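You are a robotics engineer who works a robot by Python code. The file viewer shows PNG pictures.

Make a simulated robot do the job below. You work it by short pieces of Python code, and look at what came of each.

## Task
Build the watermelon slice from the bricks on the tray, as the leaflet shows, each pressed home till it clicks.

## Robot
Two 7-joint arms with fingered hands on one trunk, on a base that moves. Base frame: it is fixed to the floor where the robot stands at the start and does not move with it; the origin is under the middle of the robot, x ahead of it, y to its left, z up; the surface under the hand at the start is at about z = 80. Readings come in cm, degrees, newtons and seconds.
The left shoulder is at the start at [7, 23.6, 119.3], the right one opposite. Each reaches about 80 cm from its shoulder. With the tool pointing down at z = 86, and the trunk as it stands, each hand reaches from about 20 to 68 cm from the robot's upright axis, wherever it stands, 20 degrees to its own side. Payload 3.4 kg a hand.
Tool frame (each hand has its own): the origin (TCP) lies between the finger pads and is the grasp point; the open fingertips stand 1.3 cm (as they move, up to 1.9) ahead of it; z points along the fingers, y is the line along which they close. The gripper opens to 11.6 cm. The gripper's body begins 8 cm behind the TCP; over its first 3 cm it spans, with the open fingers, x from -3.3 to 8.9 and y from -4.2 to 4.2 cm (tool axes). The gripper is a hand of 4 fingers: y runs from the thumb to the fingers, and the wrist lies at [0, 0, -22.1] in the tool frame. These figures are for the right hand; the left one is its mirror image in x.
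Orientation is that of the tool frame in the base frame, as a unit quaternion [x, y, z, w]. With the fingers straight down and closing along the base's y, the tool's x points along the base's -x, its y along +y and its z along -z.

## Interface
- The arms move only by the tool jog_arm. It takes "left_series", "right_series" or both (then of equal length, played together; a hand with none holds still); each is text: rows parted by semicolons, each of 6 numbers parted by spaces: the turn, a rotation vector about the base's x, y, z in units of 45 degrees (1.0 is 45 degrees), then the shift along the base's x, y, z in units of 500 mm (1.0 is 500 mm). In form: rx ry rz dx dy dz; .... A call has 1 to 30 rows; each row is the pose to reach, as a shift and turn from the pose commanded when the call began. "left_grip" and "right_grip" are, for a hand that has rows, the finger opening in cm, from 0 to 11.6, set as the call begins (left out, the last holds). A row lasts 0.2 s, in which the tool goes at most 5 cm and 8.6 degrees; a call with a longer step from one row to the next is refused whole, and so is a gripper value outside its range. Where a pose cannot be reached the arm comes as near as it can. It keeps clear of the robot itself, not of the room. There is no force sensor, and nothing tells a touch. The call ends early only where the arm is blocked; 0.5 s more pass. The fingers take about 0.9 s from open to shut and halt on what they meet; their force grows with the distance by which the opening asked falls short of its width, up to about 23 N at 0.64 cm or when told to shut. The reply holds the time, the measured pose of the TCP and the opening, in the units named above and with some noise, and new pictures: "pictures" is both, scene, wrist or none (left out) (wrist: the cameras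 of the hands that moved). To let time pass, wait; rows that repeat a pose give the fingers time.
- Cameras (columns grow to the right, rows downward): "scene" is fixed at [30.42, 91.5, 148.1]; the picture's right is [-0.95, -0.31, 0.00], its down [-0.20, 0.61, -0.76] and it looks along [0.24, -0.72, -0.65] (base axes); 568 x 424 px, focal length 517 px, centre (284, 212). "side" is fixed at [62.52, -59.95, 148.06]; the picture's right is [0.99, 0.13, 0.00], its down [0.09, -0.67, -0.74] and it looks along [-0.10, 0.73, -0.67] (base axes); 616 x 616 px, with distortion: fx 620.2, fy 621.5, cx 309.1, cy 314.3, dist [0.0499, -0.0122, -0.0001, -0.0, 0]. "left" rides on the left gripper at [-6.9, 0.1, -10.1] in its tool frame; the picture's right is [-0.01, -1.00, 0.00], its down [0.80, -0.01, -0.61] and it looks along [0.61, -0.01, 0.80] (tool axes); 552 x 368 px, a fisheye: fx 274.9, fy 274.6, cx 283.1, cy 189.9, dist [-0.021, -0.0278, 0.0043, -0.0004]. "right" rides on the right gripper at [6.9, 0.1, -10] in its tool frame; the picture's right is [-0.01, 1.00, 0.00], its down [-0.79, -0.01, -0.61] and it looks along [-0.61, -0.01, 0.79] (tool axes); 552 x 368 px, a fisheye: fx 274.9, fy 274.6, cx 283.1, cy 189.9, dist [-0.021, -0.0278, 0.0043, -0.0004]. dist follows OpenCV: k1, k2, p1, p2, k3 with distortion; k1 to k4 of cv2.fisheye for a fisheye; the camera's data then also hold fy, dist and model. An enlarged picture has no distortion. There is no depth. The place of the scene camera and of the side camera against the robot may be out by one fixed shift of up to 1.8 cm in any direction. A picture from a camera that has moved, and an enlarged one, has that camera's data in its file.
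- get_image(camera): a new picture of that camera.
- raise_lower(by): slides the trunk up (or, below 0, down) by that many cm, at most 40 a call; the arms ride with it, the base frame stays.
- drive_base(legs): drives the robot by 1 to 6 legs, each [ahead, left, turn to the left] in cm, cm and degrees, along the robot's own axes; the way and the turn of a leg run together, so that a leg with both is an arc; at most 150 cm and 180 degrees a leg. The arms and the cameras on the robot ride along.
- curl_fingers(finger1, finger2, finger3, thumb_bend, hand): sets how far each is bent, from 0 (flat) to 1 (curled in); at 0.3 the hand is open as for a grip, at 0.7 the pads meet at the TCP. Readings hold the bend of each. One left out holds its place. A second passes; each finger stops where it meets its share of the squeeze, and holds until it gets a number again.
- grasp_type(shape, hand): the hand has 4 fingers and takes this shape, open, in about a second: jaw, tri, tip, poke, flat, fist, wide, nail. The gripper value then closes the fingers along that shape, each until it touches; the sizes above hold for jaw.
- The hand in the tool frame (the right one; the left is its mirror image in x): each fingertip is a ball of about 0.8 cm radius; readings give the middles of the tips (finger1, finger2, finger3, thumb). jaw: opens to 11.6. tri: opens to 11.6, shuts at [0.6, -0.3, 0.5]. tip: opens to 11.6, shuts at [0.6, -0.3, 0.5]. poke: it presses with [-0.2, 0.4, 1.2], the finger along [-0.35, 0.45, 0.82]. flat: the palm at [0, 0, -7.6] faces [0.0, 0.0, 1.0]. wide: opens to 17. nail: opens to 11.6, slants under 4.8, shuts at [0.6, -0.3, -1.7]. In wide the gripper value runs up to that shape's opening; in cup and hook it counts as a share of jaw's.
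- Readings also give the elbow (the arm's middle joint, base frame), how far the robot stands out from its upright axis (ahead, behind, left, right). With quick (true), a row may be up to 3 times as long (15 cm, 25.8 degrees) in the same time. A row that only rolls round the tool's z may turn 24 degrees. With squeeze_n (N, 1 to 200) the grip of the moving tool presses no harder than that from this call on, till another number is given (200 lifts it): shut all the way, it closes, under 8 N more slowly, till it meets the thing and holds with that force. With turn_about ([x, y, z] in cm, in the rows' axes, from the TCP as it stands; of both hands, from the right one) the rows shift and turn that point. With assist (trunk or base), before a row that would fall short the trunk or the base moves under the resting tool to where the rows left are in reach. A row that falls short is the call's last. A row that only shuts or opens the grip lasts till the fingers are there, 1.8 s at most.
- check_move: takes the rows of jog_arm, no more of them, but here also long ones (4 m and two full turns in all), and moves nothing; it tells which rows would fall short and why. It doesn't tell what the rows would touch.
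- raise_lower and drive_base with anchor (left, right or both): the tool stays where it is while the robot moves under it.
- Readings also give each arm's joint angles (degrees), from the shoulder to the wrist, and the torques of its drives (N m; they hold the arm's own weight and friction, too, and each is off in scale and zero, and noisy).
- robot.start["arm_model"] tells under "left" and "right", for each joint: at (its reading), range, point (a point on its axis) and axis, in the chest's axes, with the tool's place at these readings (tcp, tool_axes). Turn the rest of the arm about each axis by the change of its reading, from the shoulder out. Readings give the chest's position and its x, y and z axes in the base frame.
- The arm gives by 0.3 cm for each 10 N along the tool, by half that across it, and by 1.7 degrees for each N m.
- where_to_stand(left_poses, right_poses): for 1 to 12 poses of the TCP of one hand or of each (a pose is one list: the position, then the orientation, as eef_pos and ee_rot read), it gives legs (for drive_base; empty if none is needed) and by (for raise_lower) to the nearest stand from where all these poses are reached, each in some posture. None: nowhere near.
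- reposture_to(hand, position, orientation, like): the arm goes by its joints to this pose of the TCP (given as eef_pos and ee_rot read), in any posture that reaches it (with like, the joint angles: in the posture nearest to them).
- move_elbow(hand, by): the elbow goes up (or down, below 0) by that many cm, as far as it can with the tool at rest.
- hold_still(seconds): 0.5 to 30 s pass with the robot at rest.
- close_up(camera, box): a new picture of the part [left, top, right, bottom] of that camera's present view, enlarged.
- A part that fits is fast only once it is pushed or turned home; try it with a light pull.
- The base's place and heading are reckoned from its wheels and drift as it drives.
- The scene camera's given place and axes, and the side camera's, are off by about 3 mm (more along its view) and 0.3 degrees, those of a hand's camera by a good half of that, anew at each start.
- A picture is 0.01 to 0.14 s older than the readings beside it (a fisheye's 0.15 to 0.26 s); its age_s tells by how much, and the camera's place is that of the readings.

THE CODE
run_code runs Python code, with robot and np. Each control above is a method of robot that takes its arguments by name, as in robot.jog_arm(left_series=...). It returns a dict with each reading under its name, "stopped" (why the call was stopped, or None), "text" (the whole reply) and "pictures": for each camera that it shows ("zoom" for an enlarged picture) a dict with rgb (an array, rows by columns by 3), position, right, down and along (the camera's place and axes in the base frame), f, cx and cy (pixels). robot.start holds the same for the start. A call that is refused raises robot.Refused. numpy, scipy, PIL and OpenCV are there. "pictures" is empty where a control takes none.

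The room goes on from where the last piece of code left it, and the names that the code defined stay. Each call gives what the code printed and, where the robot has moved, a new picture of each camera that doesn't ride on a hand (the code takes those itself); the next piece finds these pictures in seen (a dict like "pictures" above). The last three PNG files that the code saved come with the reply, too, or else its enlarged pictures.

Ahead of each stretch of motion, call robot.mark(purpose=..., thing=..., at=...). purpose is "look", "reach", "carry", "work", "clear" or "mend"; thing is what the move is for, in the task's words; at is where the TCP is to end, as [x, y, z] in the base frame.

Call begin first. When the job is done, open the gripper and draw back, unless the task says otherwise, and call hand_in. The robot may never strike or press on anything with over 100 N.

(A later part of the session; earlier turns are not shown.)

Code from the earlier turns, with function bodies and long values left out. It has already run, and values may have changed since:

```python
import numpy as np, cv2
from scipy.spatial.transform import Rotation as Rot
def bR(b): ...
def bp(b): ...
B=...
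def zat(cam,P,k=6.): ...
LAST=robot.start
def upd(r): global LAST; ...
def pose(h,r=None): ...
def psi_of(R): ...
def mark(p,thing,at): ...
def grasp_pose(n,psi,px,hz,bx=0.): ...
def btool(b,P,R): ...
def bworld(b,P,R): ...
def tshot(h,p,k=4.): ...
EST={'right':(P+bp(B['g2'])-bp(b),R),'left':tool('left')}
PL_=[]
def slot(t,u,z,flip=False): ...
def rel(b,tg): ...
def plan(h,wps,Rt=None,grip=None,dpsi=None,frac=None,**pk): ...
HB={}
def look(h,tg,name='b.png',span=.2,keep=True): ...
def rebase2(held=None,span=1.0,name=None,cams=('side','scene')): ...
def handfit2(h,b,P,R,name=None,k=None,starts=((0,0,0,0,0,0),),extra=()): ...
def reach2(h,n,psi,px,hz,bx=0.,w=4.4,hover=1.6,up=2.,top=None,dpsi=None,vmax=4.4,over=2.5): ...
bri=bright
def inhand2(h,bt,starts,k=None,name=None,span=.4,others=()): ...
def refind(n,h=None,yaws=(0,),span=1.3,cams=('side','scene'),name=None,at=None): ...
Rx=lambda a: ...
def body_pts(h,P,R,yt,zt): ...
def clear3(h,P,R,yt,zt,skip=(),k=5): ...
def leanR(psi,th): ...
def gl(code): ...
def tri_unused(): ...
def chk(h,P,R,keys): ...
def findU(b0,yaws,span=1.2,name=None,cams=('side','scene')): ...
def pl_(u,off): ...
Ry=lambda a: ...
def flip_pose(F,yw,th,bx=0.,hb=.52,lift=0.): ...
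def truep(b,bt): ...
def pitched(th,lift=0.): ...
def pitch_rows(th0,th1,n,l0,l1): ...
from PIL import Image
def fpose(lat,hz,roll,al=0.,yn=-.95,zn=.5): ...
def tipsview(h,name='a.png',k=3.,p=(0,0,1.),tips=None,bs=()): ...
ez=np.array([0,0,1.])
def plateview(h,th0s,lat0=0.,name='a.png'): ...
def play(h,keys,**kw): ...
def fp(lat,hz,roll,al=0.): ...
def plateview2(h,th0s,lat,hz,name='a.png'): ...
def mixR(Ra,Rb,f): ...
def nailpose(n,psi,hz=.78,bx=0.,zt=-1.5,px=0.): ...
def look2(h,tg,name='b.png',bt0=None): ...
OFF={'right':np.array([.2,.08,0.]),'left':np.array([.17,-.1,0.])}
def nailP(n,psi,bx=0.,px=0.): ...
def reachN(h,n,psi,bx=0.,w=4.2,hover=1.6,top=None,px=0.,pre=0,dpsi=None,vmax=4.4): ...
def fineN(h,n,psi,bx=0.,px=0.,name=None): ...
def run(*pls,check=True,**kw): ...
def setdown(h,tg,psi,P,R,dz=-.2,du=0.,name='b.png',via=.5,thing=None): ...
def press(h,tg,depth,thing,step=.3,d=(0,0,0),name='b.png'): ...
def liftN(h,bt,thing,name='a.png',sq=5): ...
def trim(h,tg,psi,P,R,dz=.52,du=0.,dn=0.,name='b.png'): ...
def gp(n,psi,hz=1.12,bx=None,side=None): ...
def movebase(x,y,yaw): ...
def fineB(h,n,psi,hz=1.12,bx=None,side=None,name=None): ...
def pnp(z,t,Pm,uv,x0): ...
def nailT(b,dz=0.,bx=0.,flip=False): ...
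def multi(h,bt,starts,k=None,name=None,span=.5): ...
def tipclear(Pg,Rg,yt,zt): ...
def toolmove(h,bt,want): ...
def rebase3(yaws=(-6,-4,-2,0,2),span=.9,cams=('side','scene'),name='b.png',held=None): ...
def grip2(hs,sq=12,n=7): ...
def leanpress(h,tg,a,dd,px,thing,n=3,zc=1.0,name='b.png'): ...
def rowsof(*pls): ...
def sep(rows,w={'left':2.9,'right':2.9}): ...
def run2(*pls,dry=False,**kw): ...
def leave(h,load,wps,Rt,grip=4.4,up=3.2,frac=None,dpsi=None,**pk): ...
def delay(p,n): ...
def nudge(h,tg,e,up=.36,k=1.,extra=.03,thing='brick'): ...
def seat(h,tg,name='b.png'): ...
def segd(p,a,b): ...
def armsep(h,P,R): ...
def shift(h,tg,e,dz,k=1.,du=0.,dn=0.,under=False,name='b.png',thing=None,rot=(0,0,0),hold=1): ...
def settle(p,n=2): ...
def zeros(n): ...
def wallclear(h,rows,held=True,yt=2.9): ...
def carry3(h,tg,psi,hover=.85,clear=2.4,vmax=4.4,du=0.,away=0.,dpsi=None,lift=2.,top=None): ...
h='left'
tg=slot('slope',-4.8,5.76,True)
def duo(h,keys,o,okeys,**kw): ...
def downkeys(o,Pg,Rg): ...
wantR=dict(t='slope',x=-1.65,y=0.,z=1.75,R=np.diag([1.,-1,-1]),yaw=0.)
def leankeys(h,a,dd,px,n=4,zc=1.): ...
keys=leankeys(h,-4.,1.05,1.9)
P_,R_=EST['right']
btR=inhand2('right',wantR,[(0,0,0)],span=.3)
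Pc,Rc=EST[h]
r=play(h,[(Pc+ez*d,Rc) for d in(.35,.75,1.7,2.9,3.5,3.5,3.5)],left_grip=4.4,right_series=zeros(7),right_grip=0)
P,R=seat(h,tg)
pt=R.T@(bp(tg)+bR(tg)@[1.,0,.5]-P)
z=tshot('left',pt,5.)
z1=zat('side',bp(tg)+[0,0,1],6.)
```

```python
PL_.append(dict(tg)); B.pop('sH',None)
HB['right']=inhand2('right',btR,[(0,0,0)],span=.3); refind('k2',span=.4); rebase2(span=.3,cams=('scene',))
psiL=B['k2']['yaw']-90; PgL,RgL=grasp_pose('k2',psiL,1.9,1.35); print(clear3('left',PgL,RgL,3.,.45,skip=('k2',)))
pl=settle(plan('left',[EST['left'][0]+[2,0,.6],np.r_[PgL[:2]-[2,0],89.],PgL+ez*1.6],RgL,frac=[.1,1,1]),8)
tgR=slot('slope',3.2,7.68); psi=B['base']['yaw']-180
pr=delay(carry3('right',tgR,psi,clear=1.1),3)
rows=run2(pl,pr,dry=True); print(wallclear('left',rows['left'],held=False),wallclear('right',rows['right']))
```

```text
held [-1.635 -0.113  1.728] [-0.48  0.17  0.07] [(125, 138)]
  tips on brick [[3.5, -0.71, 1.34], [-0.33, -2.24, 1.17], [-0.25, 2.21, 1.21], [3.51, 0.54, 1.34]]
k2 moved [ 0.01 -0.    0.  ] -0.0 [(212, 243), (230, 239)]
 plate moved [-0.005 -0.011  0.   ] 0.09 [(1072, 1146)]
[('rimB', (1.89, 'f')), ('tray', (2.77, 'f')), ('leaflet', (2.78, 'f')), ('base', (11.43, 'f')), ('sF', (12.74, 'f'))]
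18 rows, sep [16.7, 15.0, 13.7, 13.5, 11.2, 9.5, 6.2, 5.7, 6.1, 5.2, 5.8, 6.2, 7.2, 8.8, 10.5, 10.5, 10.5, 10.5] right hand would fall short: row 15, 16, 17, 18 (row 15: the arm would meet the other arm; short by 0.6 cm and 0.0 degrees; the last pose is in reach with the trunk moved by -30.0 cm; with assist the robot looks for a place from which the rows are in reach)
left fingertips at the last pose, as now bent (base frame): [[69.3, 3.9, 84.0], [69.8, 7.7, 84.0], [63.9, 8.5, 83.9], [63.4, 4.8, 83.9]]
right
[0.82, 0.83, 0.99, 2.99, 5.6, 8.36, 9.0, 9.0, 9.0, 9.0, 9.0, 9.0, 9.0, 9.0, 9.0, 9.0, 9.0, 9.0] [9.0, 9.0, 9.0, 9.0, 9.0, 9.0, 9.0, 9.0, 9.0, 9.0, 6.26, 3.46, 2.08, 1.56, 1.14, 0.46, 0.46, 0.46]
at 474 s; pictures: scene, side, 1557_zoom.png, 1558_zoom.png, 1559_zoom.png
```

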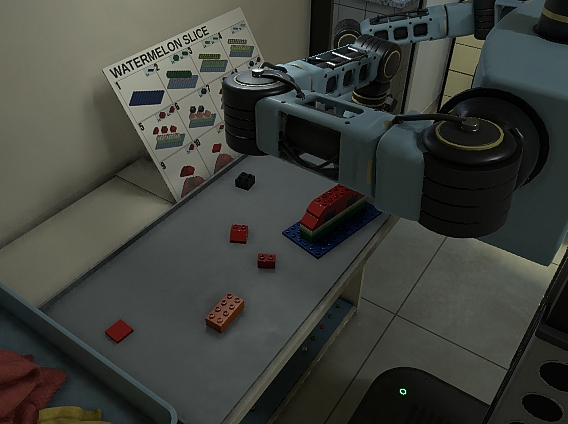

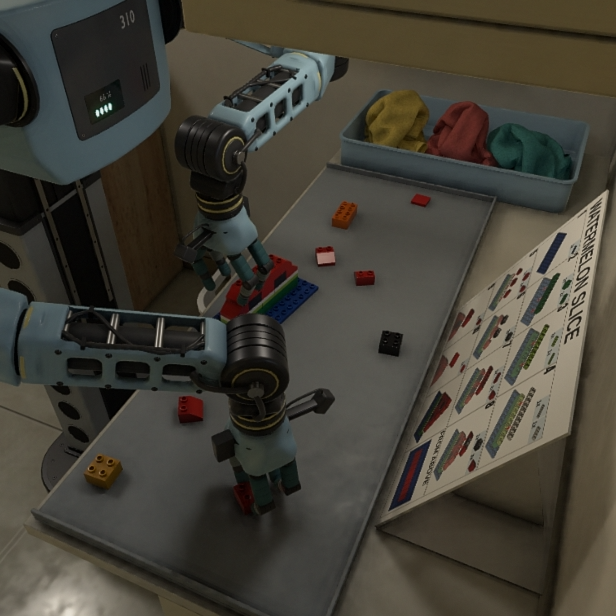

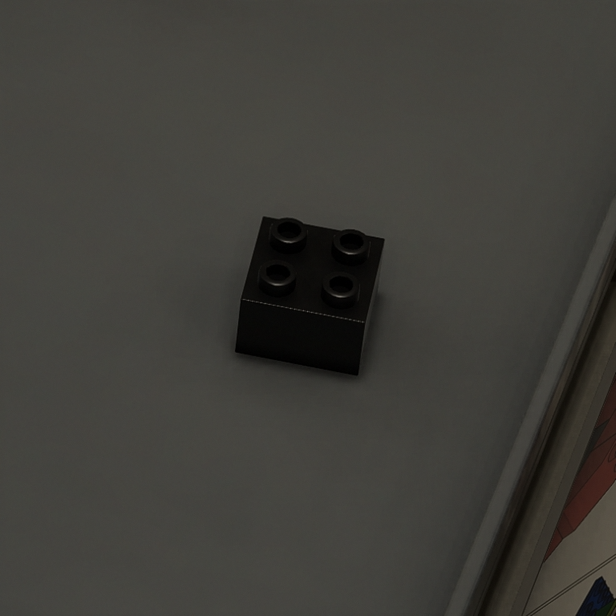

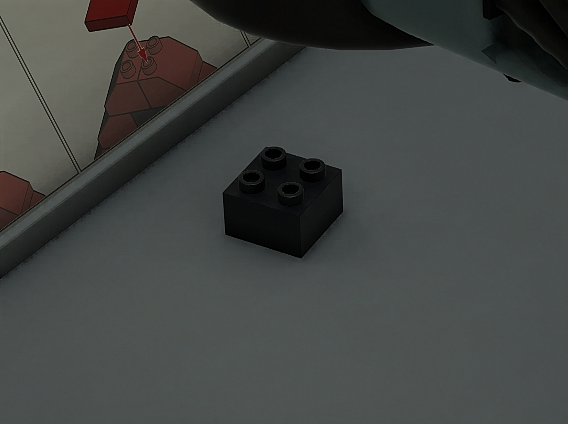

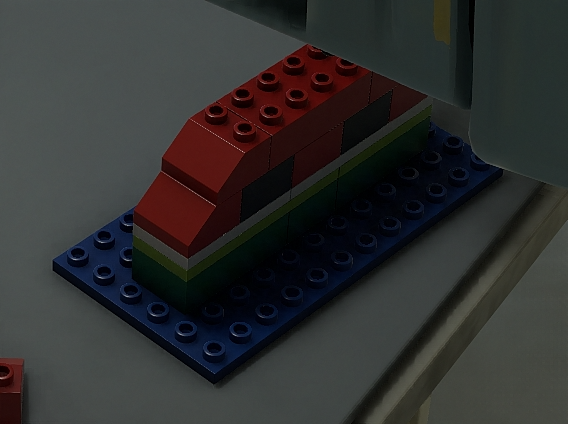

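```python
pl['post']=2; mark('reach','black 2x2 brick',PgL); run2(pl)
PgL,RgL=fineB('left','k2',psiL,hz=1.35,side=1.9,name='a.png')
play('left',downkeys('left',PgL,RgL))
wantL=dict(t='b2',x=1.9,y=0.,z=1.85,R=np.diag([1.,-1,-1]),yaw=0.); btL=inhand2('left',wantL,[(0,0,0)],span=.3,name='b.png')
```

```text
left 10 rows t=476.3 sep 11.8 read-est [ 0.25 -0.29 -0.02] [ 0.   0.  -0.2] w 4.38
 held [ 2.081 -0.146  3.504] [-0.01  0.32  0.  ] [(195, 213)]
 true-est [ 0.12 -0.18  0.07] [-0.31  0.05  0.  ] read [ 0.25 -0.29 -0.02]
 held [1.659 0.141 1.991] [0.04 0.25 0.03] [(191, 210)]
  tips on brick [[-3.55, -2.8, 1.6], [0.28, -2.9, 1.54], [0.22, 3.18, 1.47], [-3.48, 3.2, 1.5]]
at 479 s; pictures: scene, side, a.png, b.png
```

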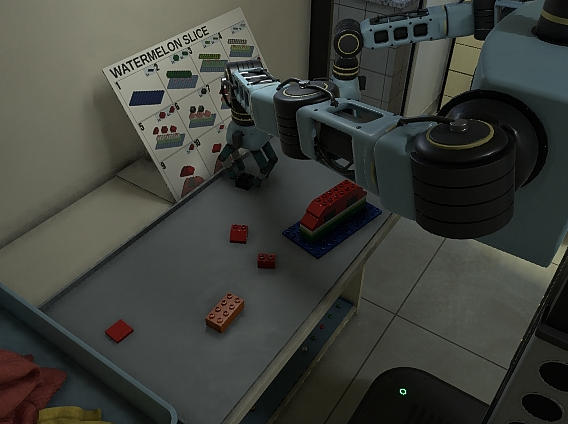

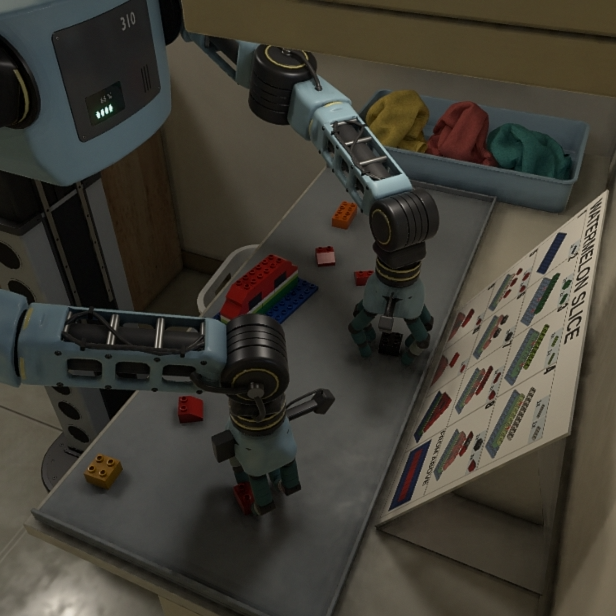

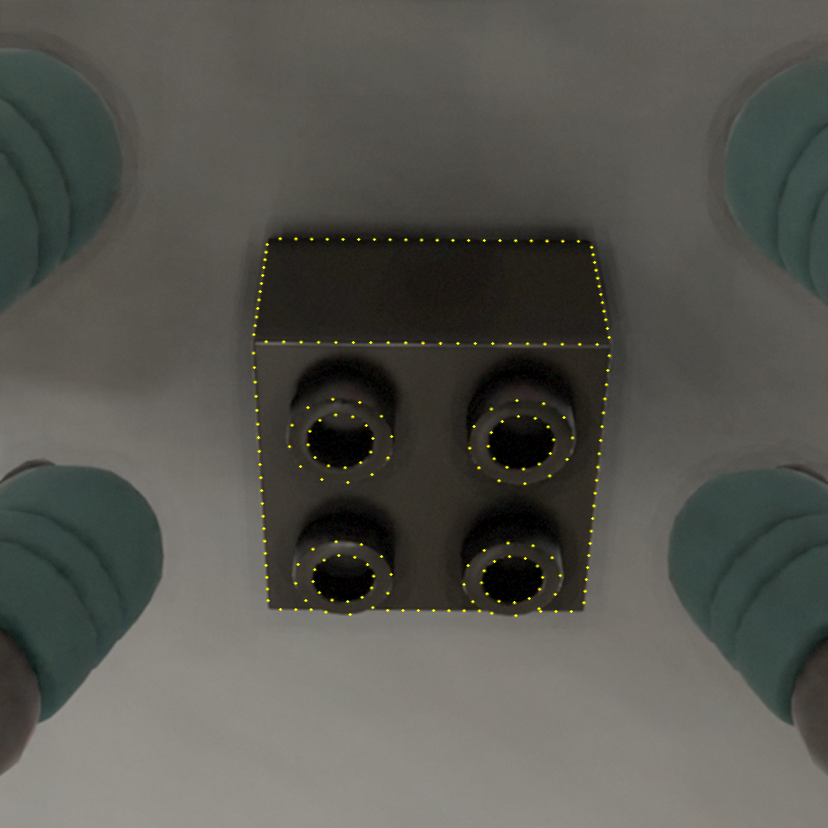

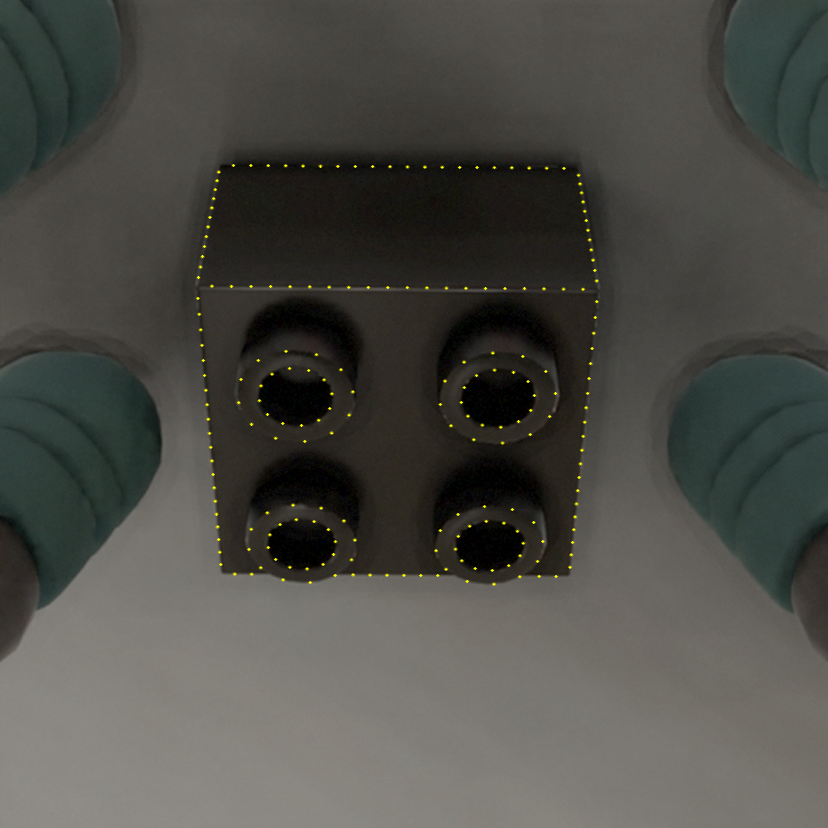

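```python
h='left'; P_,R_=EST[h]; d=R_@[-.24,.12,.15]
r=play(h,[(P_+d*.8,R_),(P_+d,R_)],left_grip=0,squeeze_n=12); print(r['time_s'],r['left_fingertips'])
r=upd(robot.hold_still(seconds=1.0)); print(r['time_s'],r['left_fingertips'])
HB[h]=inhand2(h,wantL,[(0,0,0)],span=.3,name='b.png')
```

```text
482.8 [[-1.9, 1.4, 0.41], [1.91, 2.56, 0.5], [1.83, -2.31, 0.51], [-1.85, -1.27, 0.54]]
483.8 [[-1.88, 0.67, 0.49], [1.85, 2.31, 0.39], [1.82, -2.13, 0.49], [-1.75, -0.39, 0.49]]
 held [1.735 0.082 1.774] [ 0.37  0.83 -0.21] [(150, 163)]
  tips on brick [[-3.6, -0.57, 1.34], [0.13, -2.22, 1.4], [0.11, 2.22, 1.27], [-3.46, 0.49, 1.33]]
at 484 s; pictures: scene, side, b.png
```

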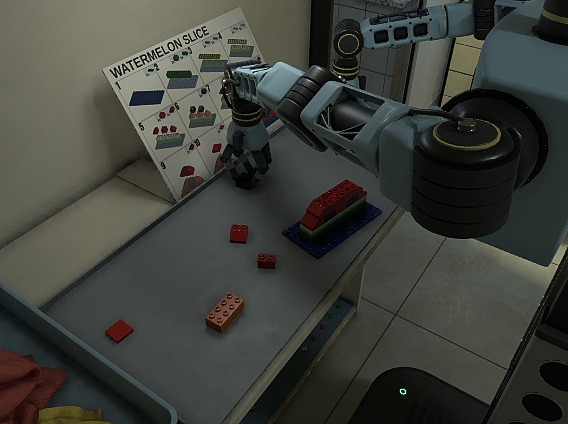

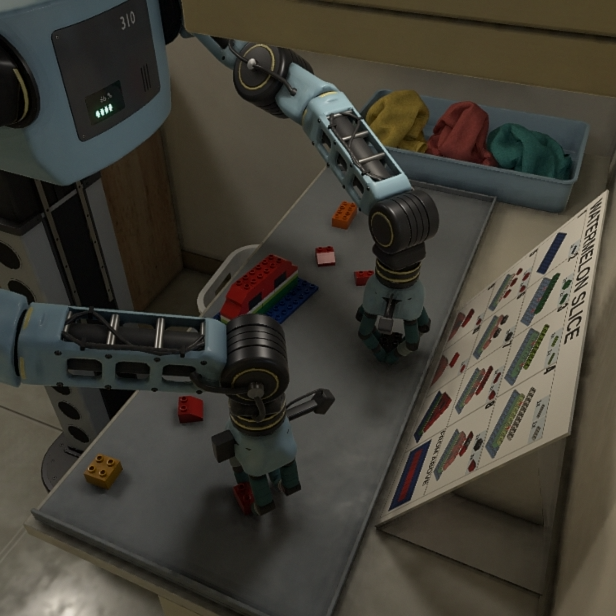

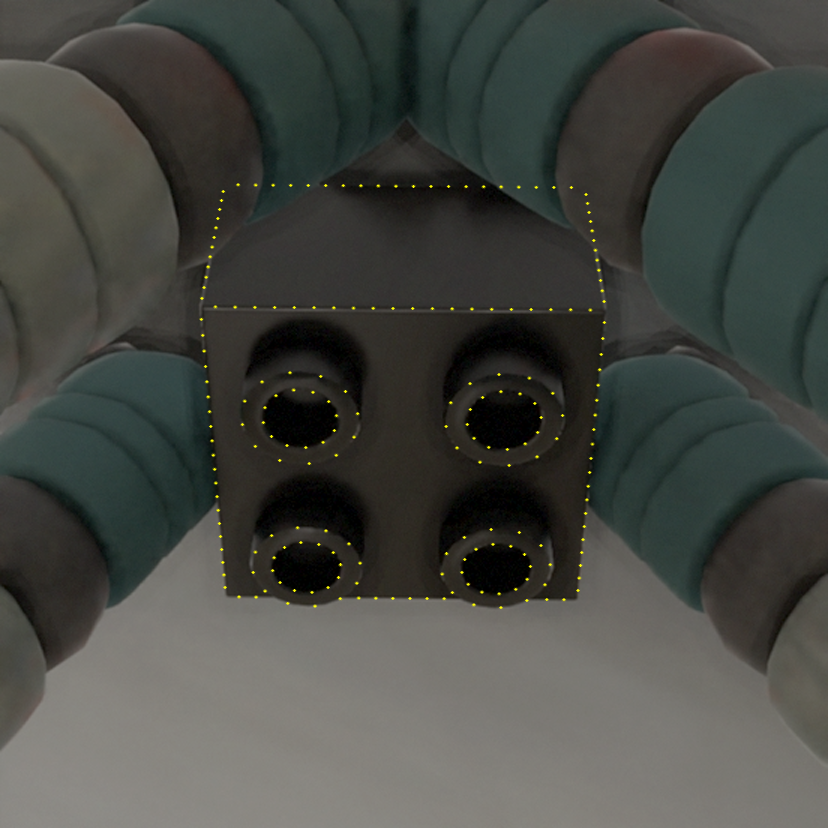

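```python
tg=slot('b2',0,7.68); psi=B['base']['yaw']-180
p=carry3(h,tg,psi,clear=1.3,vmax=4.); rows=rowsof(p); wc=wallclear(h,rows[h]); print(wc); assert min(wc)>.33
mark('carry','black 2x2 brick',p['end'][0]); run2(p); print(LAST['left_fingertips'])
P,R,e=look(h,tg); OFF[h]=pose(h)[0]-P
```

```text
[9.0, 9.0, 9.0, 9.0, 9.0, 6.89, 3.76, 1.78, 1.2, 0.46, 0.46, 0.46]
left 12 rows t=486.5 sep 11.7 read-est [-0.16  0.33 -0.03] [-0.11 -0.14 -0.  ] w 0.62
[[-1.88, 0.67, 0.49], [1.88, 2.15, 0.42], [1.88, -2.0, 0.32], [-1.79, -0.34, 0.42]]
 held [1.725 0.076 1.734] [ 0.03  0.86 -0.18] [(150, 158)]
 seen-est [-0.341  0.333  0.128] [-0.23 -0.21  0.04] (1106, 1134, 0.43)
 off slot [0.125 0.454 1.015] [-0.63  0.08  0.01]
at 487 s; pictures: scene, side, b.png
```

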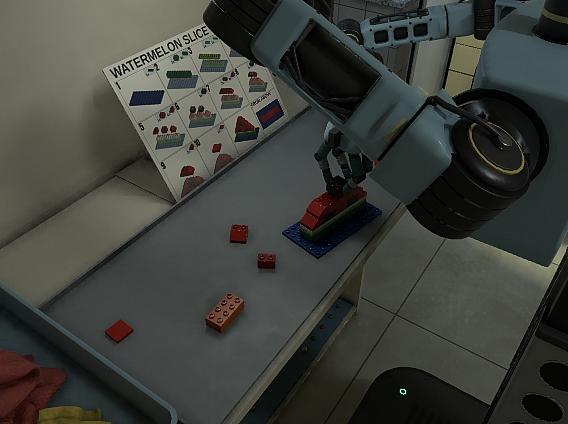

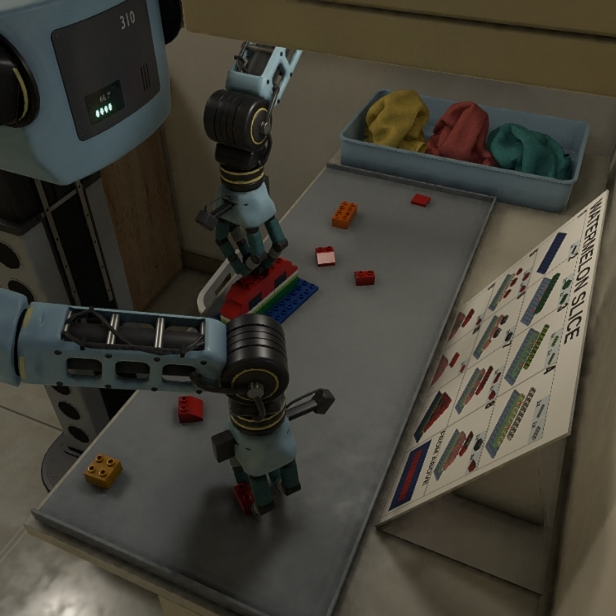

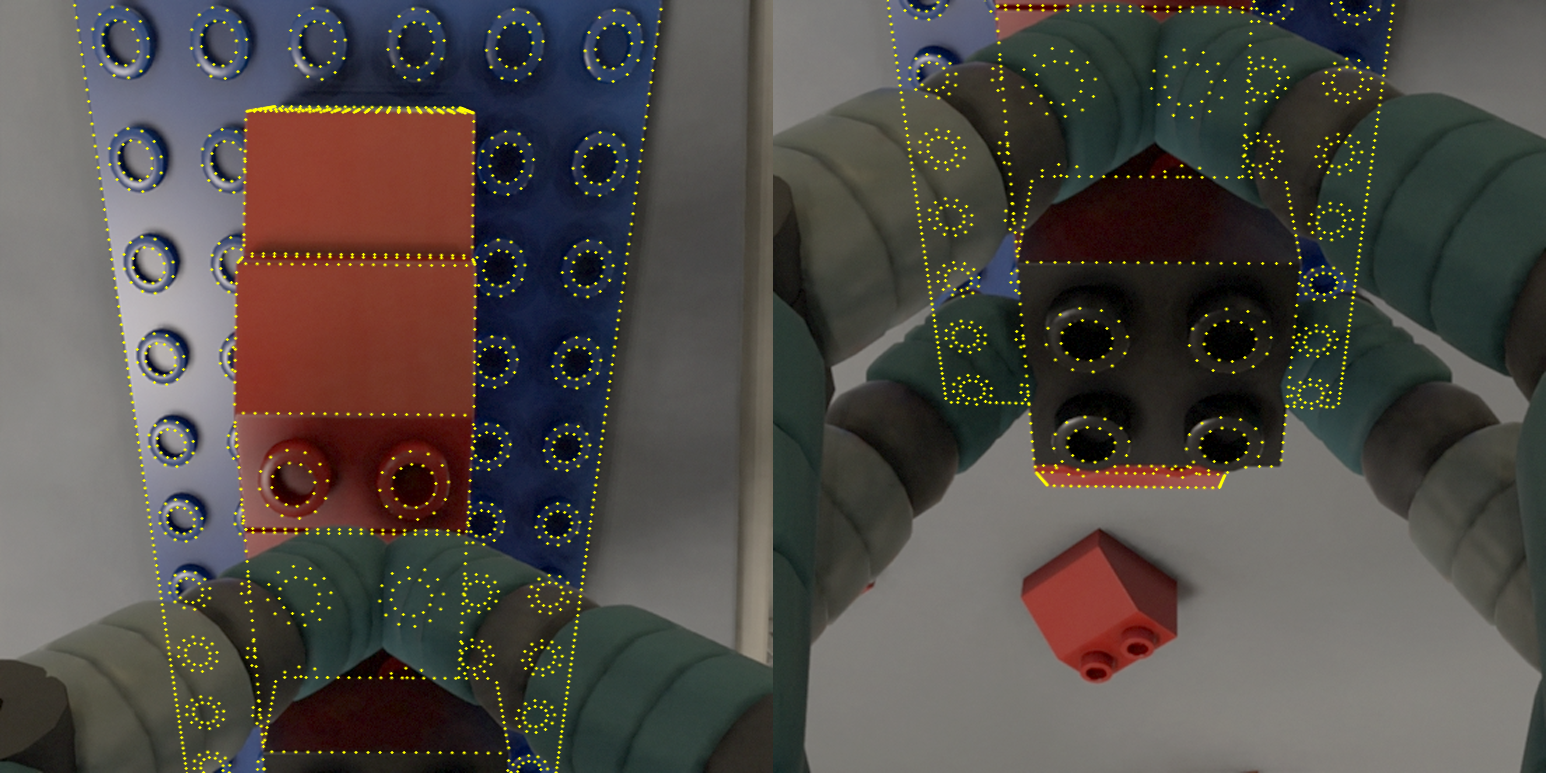

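```python
P,R,e=shift(h,tg,e,.58); print(LAST['left_elbow'],LAST['left_joint angles'],LAST.get('chest_pos',None),[k for k in LAST if 'chest' in k])
```

```text
held [1.735 0.078 1.744] [ 0.05  0.95 -0.21] [(156, 159)]
 seen-est [-0.316  0.345  0.162] [-0.19 -0.17  0.07] (1083, 1116, 0.44)
 off slot [ 0.033 -0.016  0.605] [-0.56 -0.03  0.08]
[51.18, 38.24, 129.61] [115.3, 1.9, -120.5, 109.0, 107.6, -54.8, 83.1] None ['chest position', 'chest axes']
at 490 s; pictures: scene, side, b.png
```

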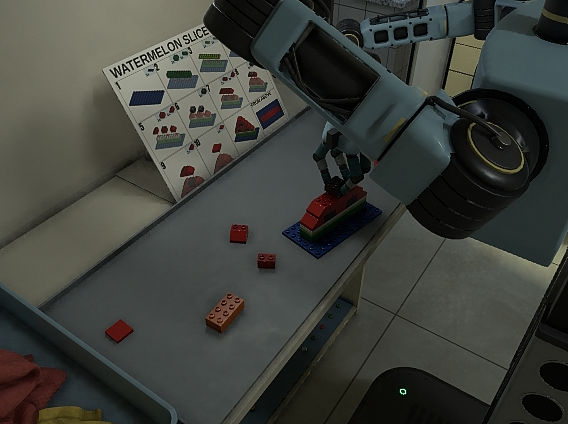

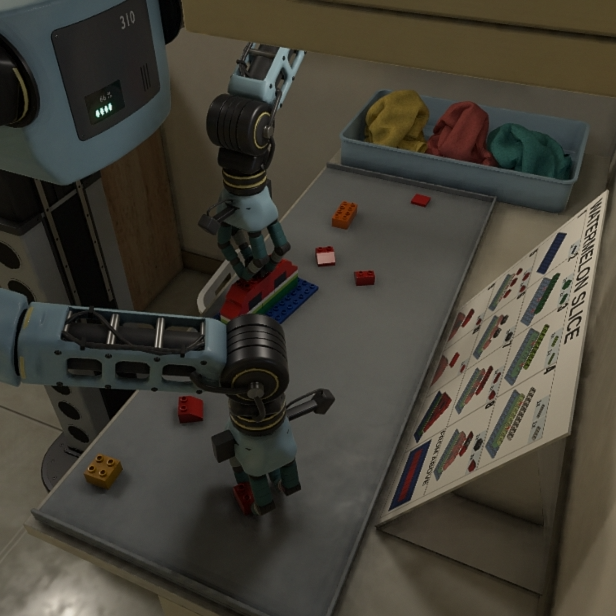

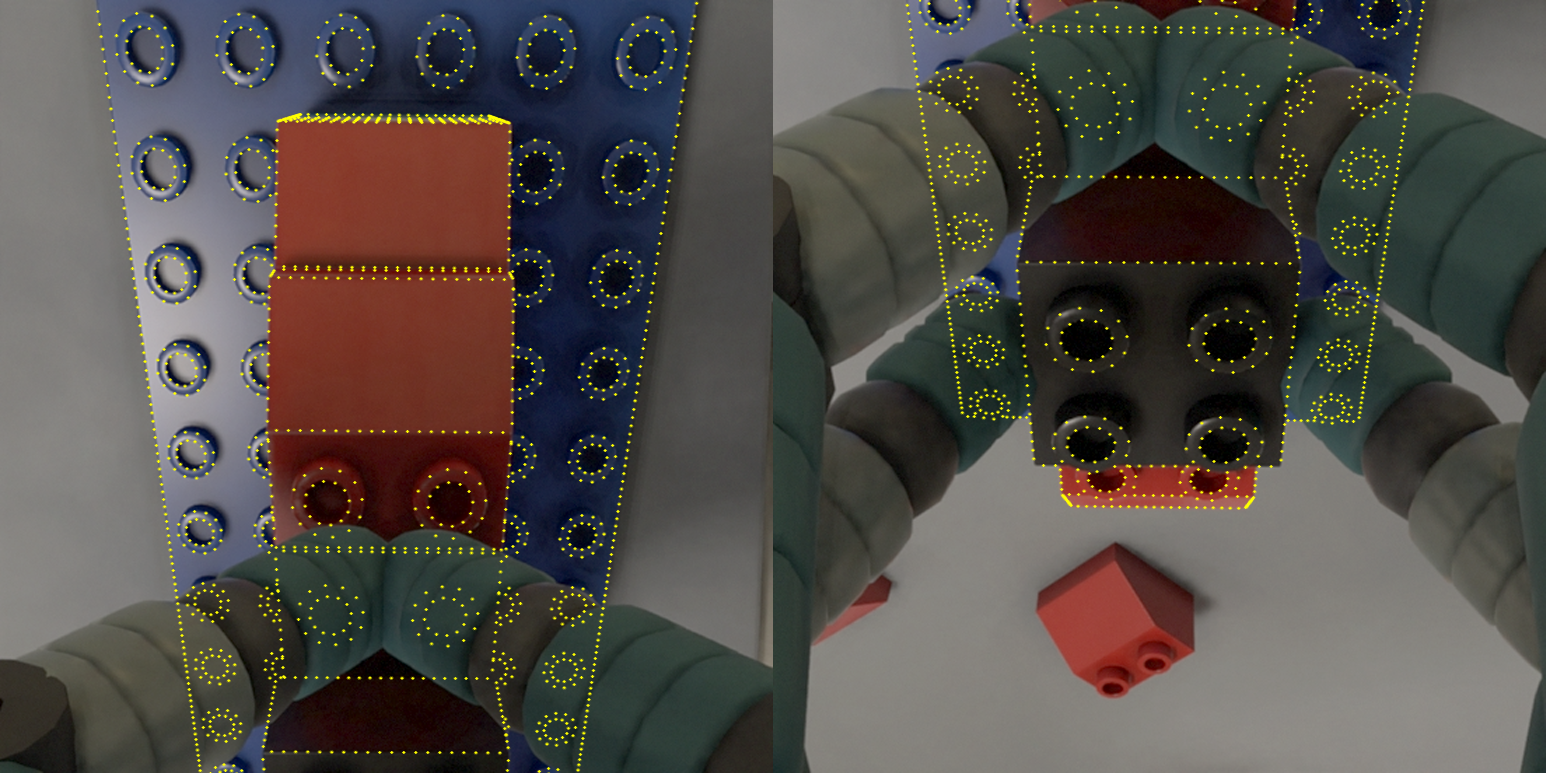

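```python
P,R,e=shift(h,tg,e,.15,under=True,thing='black 2x2 brick')
```

```text
seen-est [-0.045  0.032  0.084] [-0.15 -0.26  0.04] (1100, 1136, 0.41)
 off slot [0.004 0.065 0.38 ] [-0.33  0.65  0.03] [(153, 160)] load 0.35 read-seen [ 0.24 -0.12 -0.14]
at 493 s; pictures: scene, side, b.png
```

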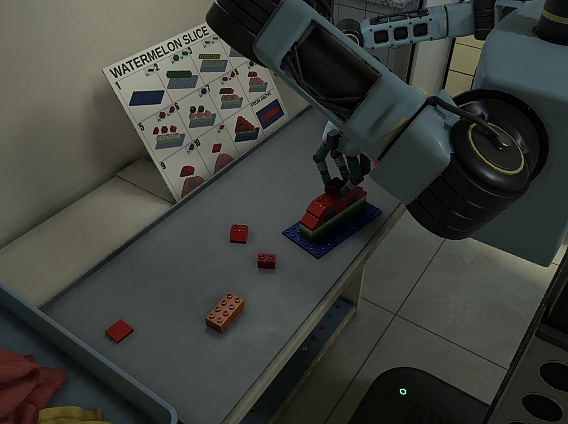

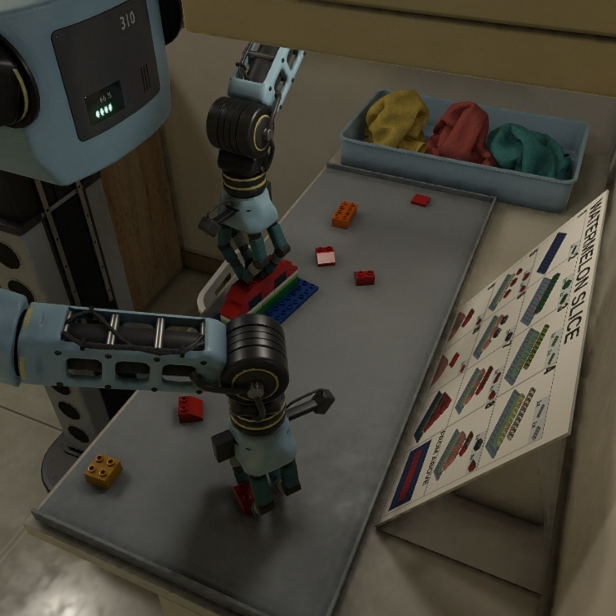

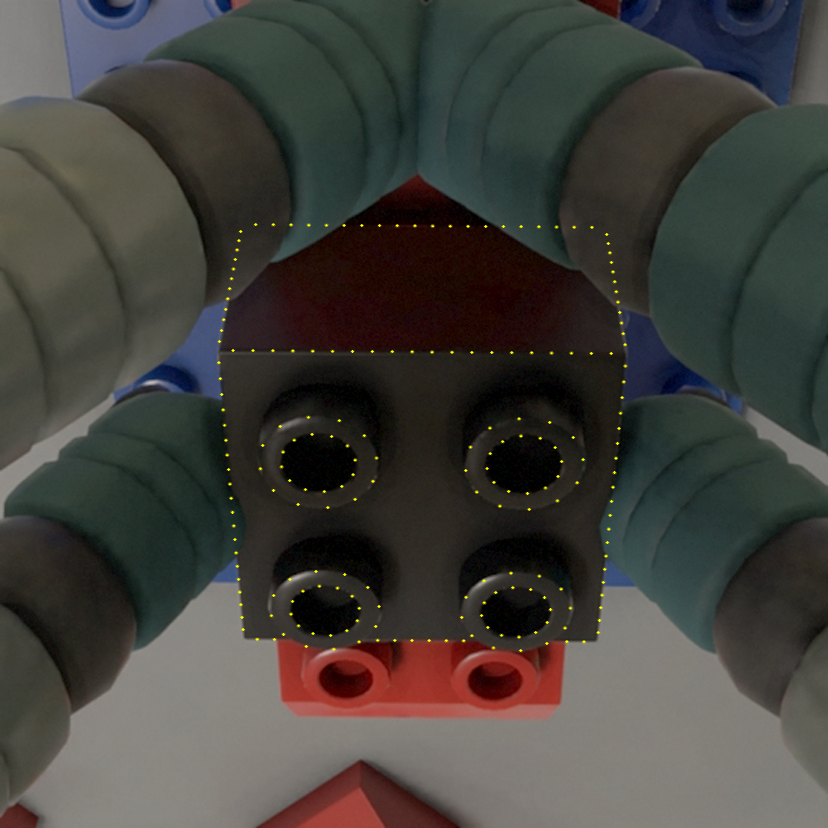

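```python
P,R,e=nudge(h,tg,e,up=.25,extra=.015,thing='black 2x2 brick')
```

```text
seen-est [-0.02  -0.062 -0.058] [-0.2  -0.16  0.05] (1080, 1118, 0.42)
 off slot [ 0.002 -0.003  0.343] [-0.23  0.38 -0.  ] [(151, 161)] load 0.31 read-seen [ 0.22 -0.02  0.  ]
at 496 s; pictures: scene, side, b.png
```

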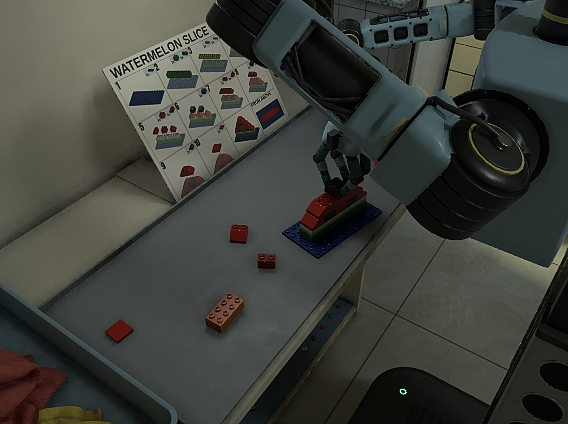

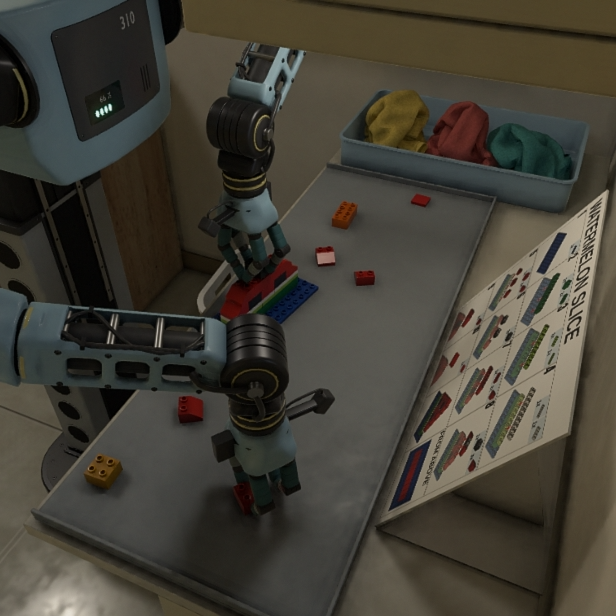

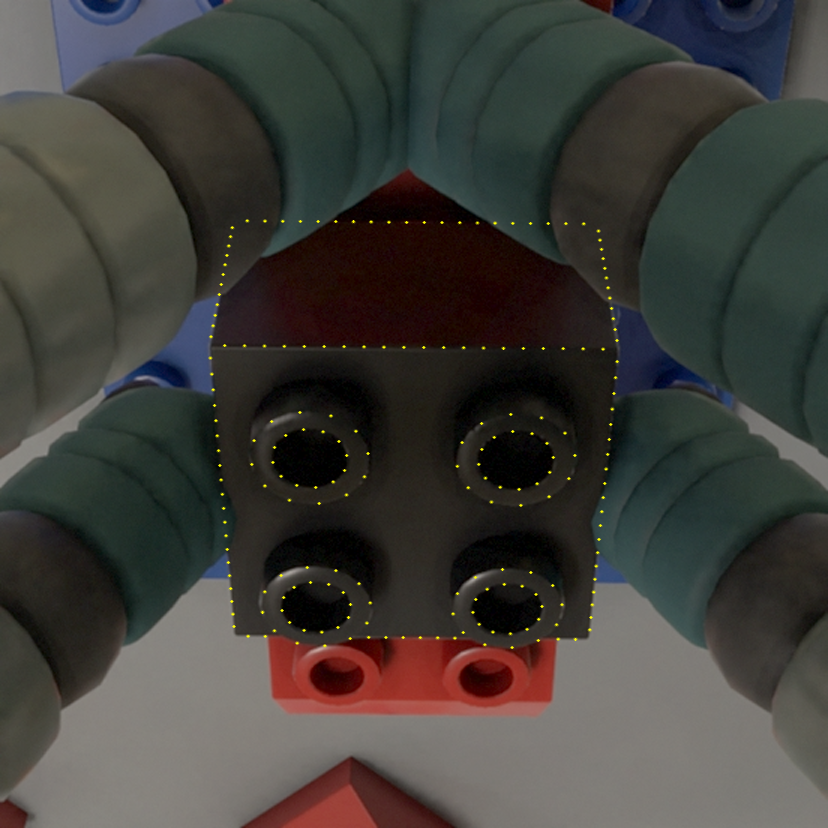

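```python
P,R,e=press(h,tg,.95,'black 2x2 brick',step=.32); print(bp(btool(tg,P,R)))
```

```text
tq [4.35, -1.02, 1.66, 0.3, 0.24, 0.73, 0.0] [[-1.88, 0.63, 0.42], [1.88, 2.15, 0.42], [1.88, -2.0, 0.32], [-1.79, -0.34, 0.42]]
 seen-est [ 0.009  0.003 -0.001] [-0.13 -0.33  0.14] (1086, 1129, 0.38)
 off slot [ 0.018 -0.011  0.028] [ 0.12  0.48 -0.02] [(156, 165)] load 0.83 read-seen [ 0.19 -0.09 -0.05]
[1.694 0.065 1.612]
at 499 s; pictures: scene, side, b.png
```

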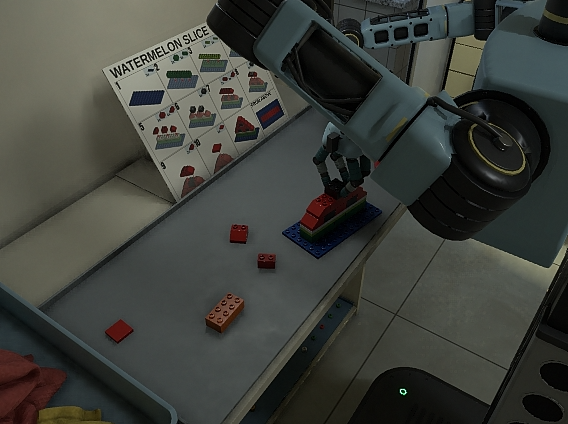

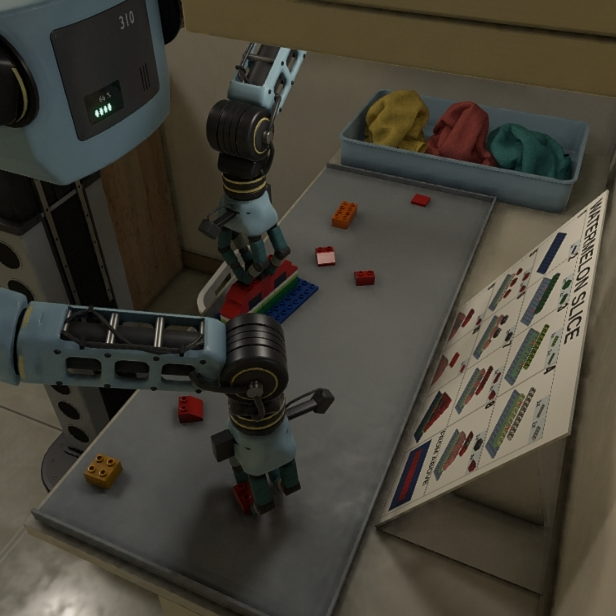

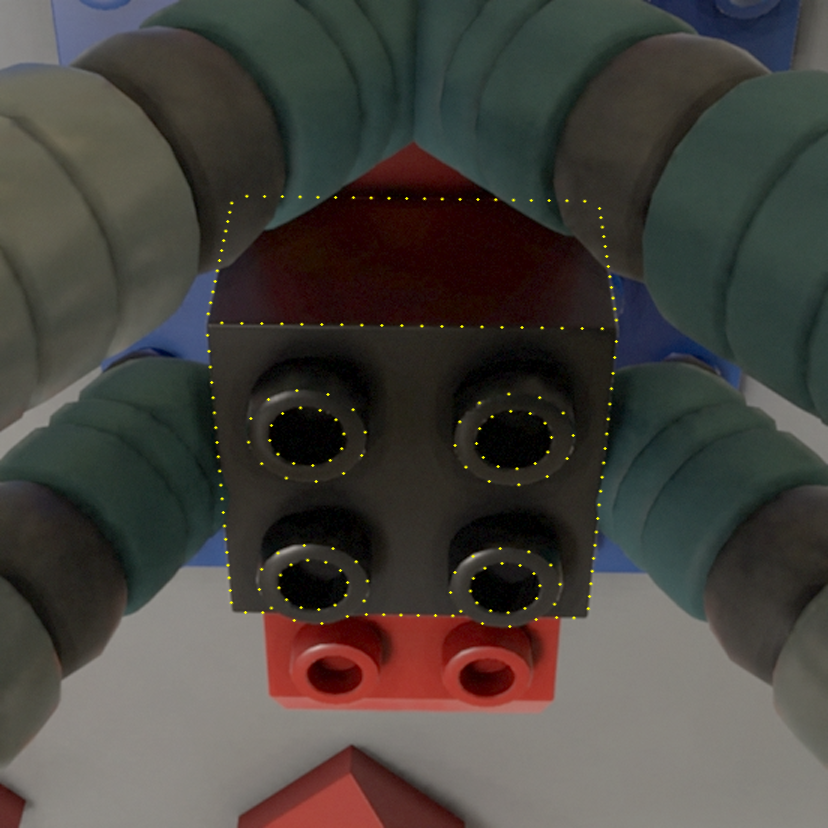

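```python
PL_.append(dict(tg)); B.pop('k2',None)
refind('sF',span=.4); psiL=B['sF']['yaw']-360; PgL,RgL,px=gp('sF',psiL,hz=1.28,bx=-.25); print(px,clear3('left',PgL,RgL,3.,.45,skip=('sF',)))
pl=settle(leave('left',.8,[np.r_[PgL[:2]-[2,1.5],91.],PgL+ez*1.6],RgL,up=3.0,frac=[.85,1],dpsi=psiL-psi_of(EST['left'][1])),2)
tgR=slot('slope',3.2,7.68)
pr=delay(carry3('right',tgR,psi,du=.35,away=1.2,clear=2.3),7)
rows=run2(pl,pr,dry=True); print(wallclear('left',rows['left'],held=False),wallclear('right',rows['right']))
```

```text
sF moved [ 0.01 -0.01  0.  ] -0.1 [(189, 201), (201, 204)]
1.9 [('sG', (0.39, 'f')), ('tray', (2.7, 'f')), ('base', (3.95, 'f')), ('wall', (4.81, 'f')), ('or', (10.11, 'cam'))]
24 rows, sep [21.0, 20.9, 20.8, 21.7, 22.6, 22.9, 23.3, 23.3, 23.1, 23.5, 21.9, 19.3, 16.7, 14.0, 10.9, 7.9, 5.3, 3.5, 2.4, 2.6, 3.3, 3.8, 3.8, 3.8] every row is in reach
left fingertips at the last pose, as now bent (base frame): [[60.0, 27.8, 84.0], [59.3, 23.8, 84.0], [63.4, 24.7, 84.0], [61.0, 27.9, 84.0]]
right fingertips at the last pose, as now bent (base frame): [[49.3, 20.2, 91.0], [48.9, 16.2, 91.0], [45.2, 18.1, 91.0], [48.4, 20.7, 91.2]]
[0.1, 0.1, 0.09, 0.8, 0.98, 0.72, 0.61, 1.07, 1.9, 1.87, 2.0, 2.53, 2.79, 2.75, 2.89, 3.61, 4.42, 5.62, 6.86, 7.9, 8.47, 8.95, 9.0, 9.0] [9.0, 9.0, 9.0, 9.0, 9.0, 9.0, 9.0, 9.0, 9.0, 9.0, 9.0, 9.0, 9.0, 9.0, 9.0, 6.95, 4.79, 2.44, 0.85, 0.84, 0.74, 0.41, 0.41, 0.41]
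at 501 s; pictures: scene, side, 1598_zoom.png, 1599_zoom.png
```

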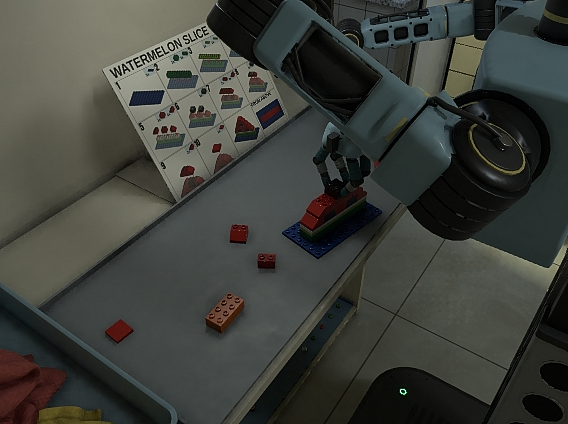

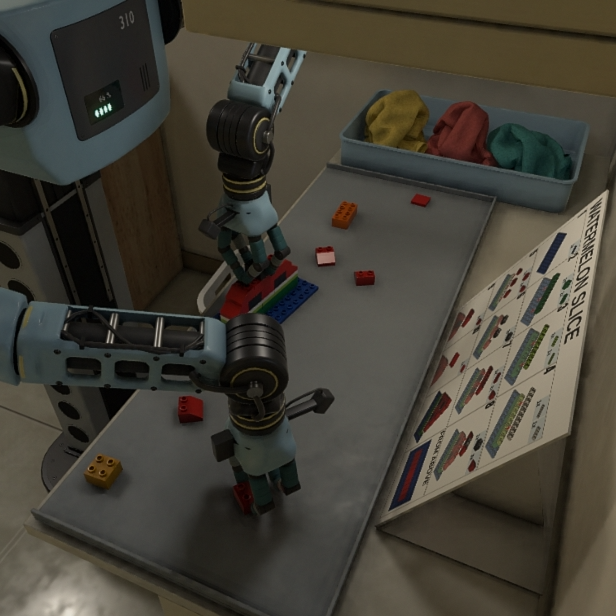

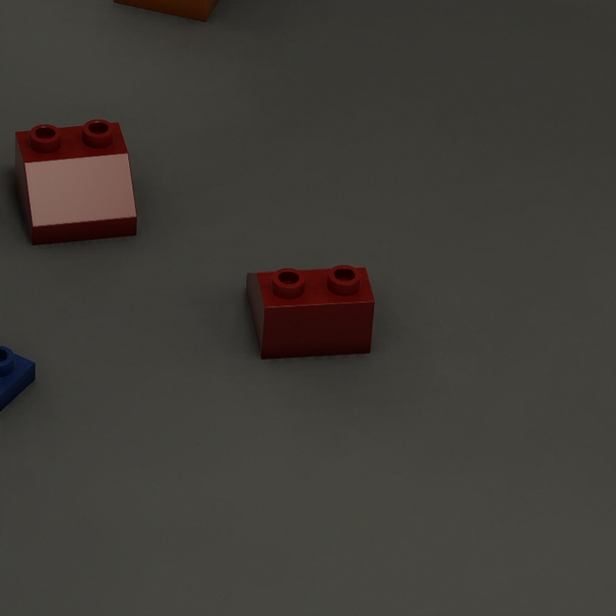

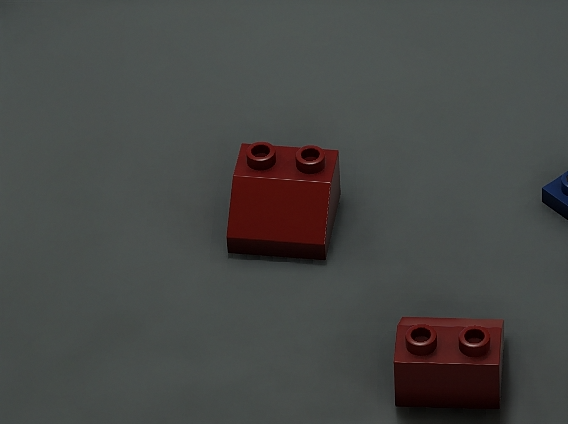

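```python
pl=settle(leave('left',.8,[np.r_[PgL[:2]-[1.5,1.],91.5],PgL+ez*1.6],RgL,up=3.5,grip=4.1,frac=[.85,1],dpsi=psiL-psi_of(EST['left'][1])),2)
pr=delay(carry3('right',tgR,psi,du=.35,away=1.2,clear=2.3),9)
mark('carry','red slope',pr['end'][0]); run2(pl,pr); h='right'; print(LAST['right_fingertips'],LAST['left_elbow'])
rebase2(span=.4,held=bworld(HB[h],*EST[h]),cams=('side',),name='a.png'); tg=slot('slope',3.2,7.68)
P,R,e=look(h,tg); OFF[h]=pose(h)[0]-P
```

```text
left 25 rows t=507.4 sep 2.8 read-est [-0.21  0.37  0.04] [-0.16 -0.02  0.01] w 4.09
right 25 rows t=507.4 sep 2.8 read-est [ 0.17 -0.23  0.36] [ 0.12  0.29 -0.13] w 0.85
[[1.86, 0.61, 0.36], [-1.82, 2.02, 0.4], [-1.9, -2.19, 0.52], [1.91, -0.51, 0.23]] [53.88, 51.87, 121.69]
 plate moved [-0.015 -0.015  0.   ] 0.01 [(1068, 1132)]
 held [-1.603 -0.104  1.695] [-0.62 -0.14 -0.14] [(117, 121)]
 seen-est [-0.136 -0.191  0.306] [ 0.18  0.2  -0.16] (1156, 1188, 0.33)
 off slot [0.166 0.05  1.187] [0.12 0.24 0.04]
at 510 s; pictures: scene, side, a.png, b.png
```

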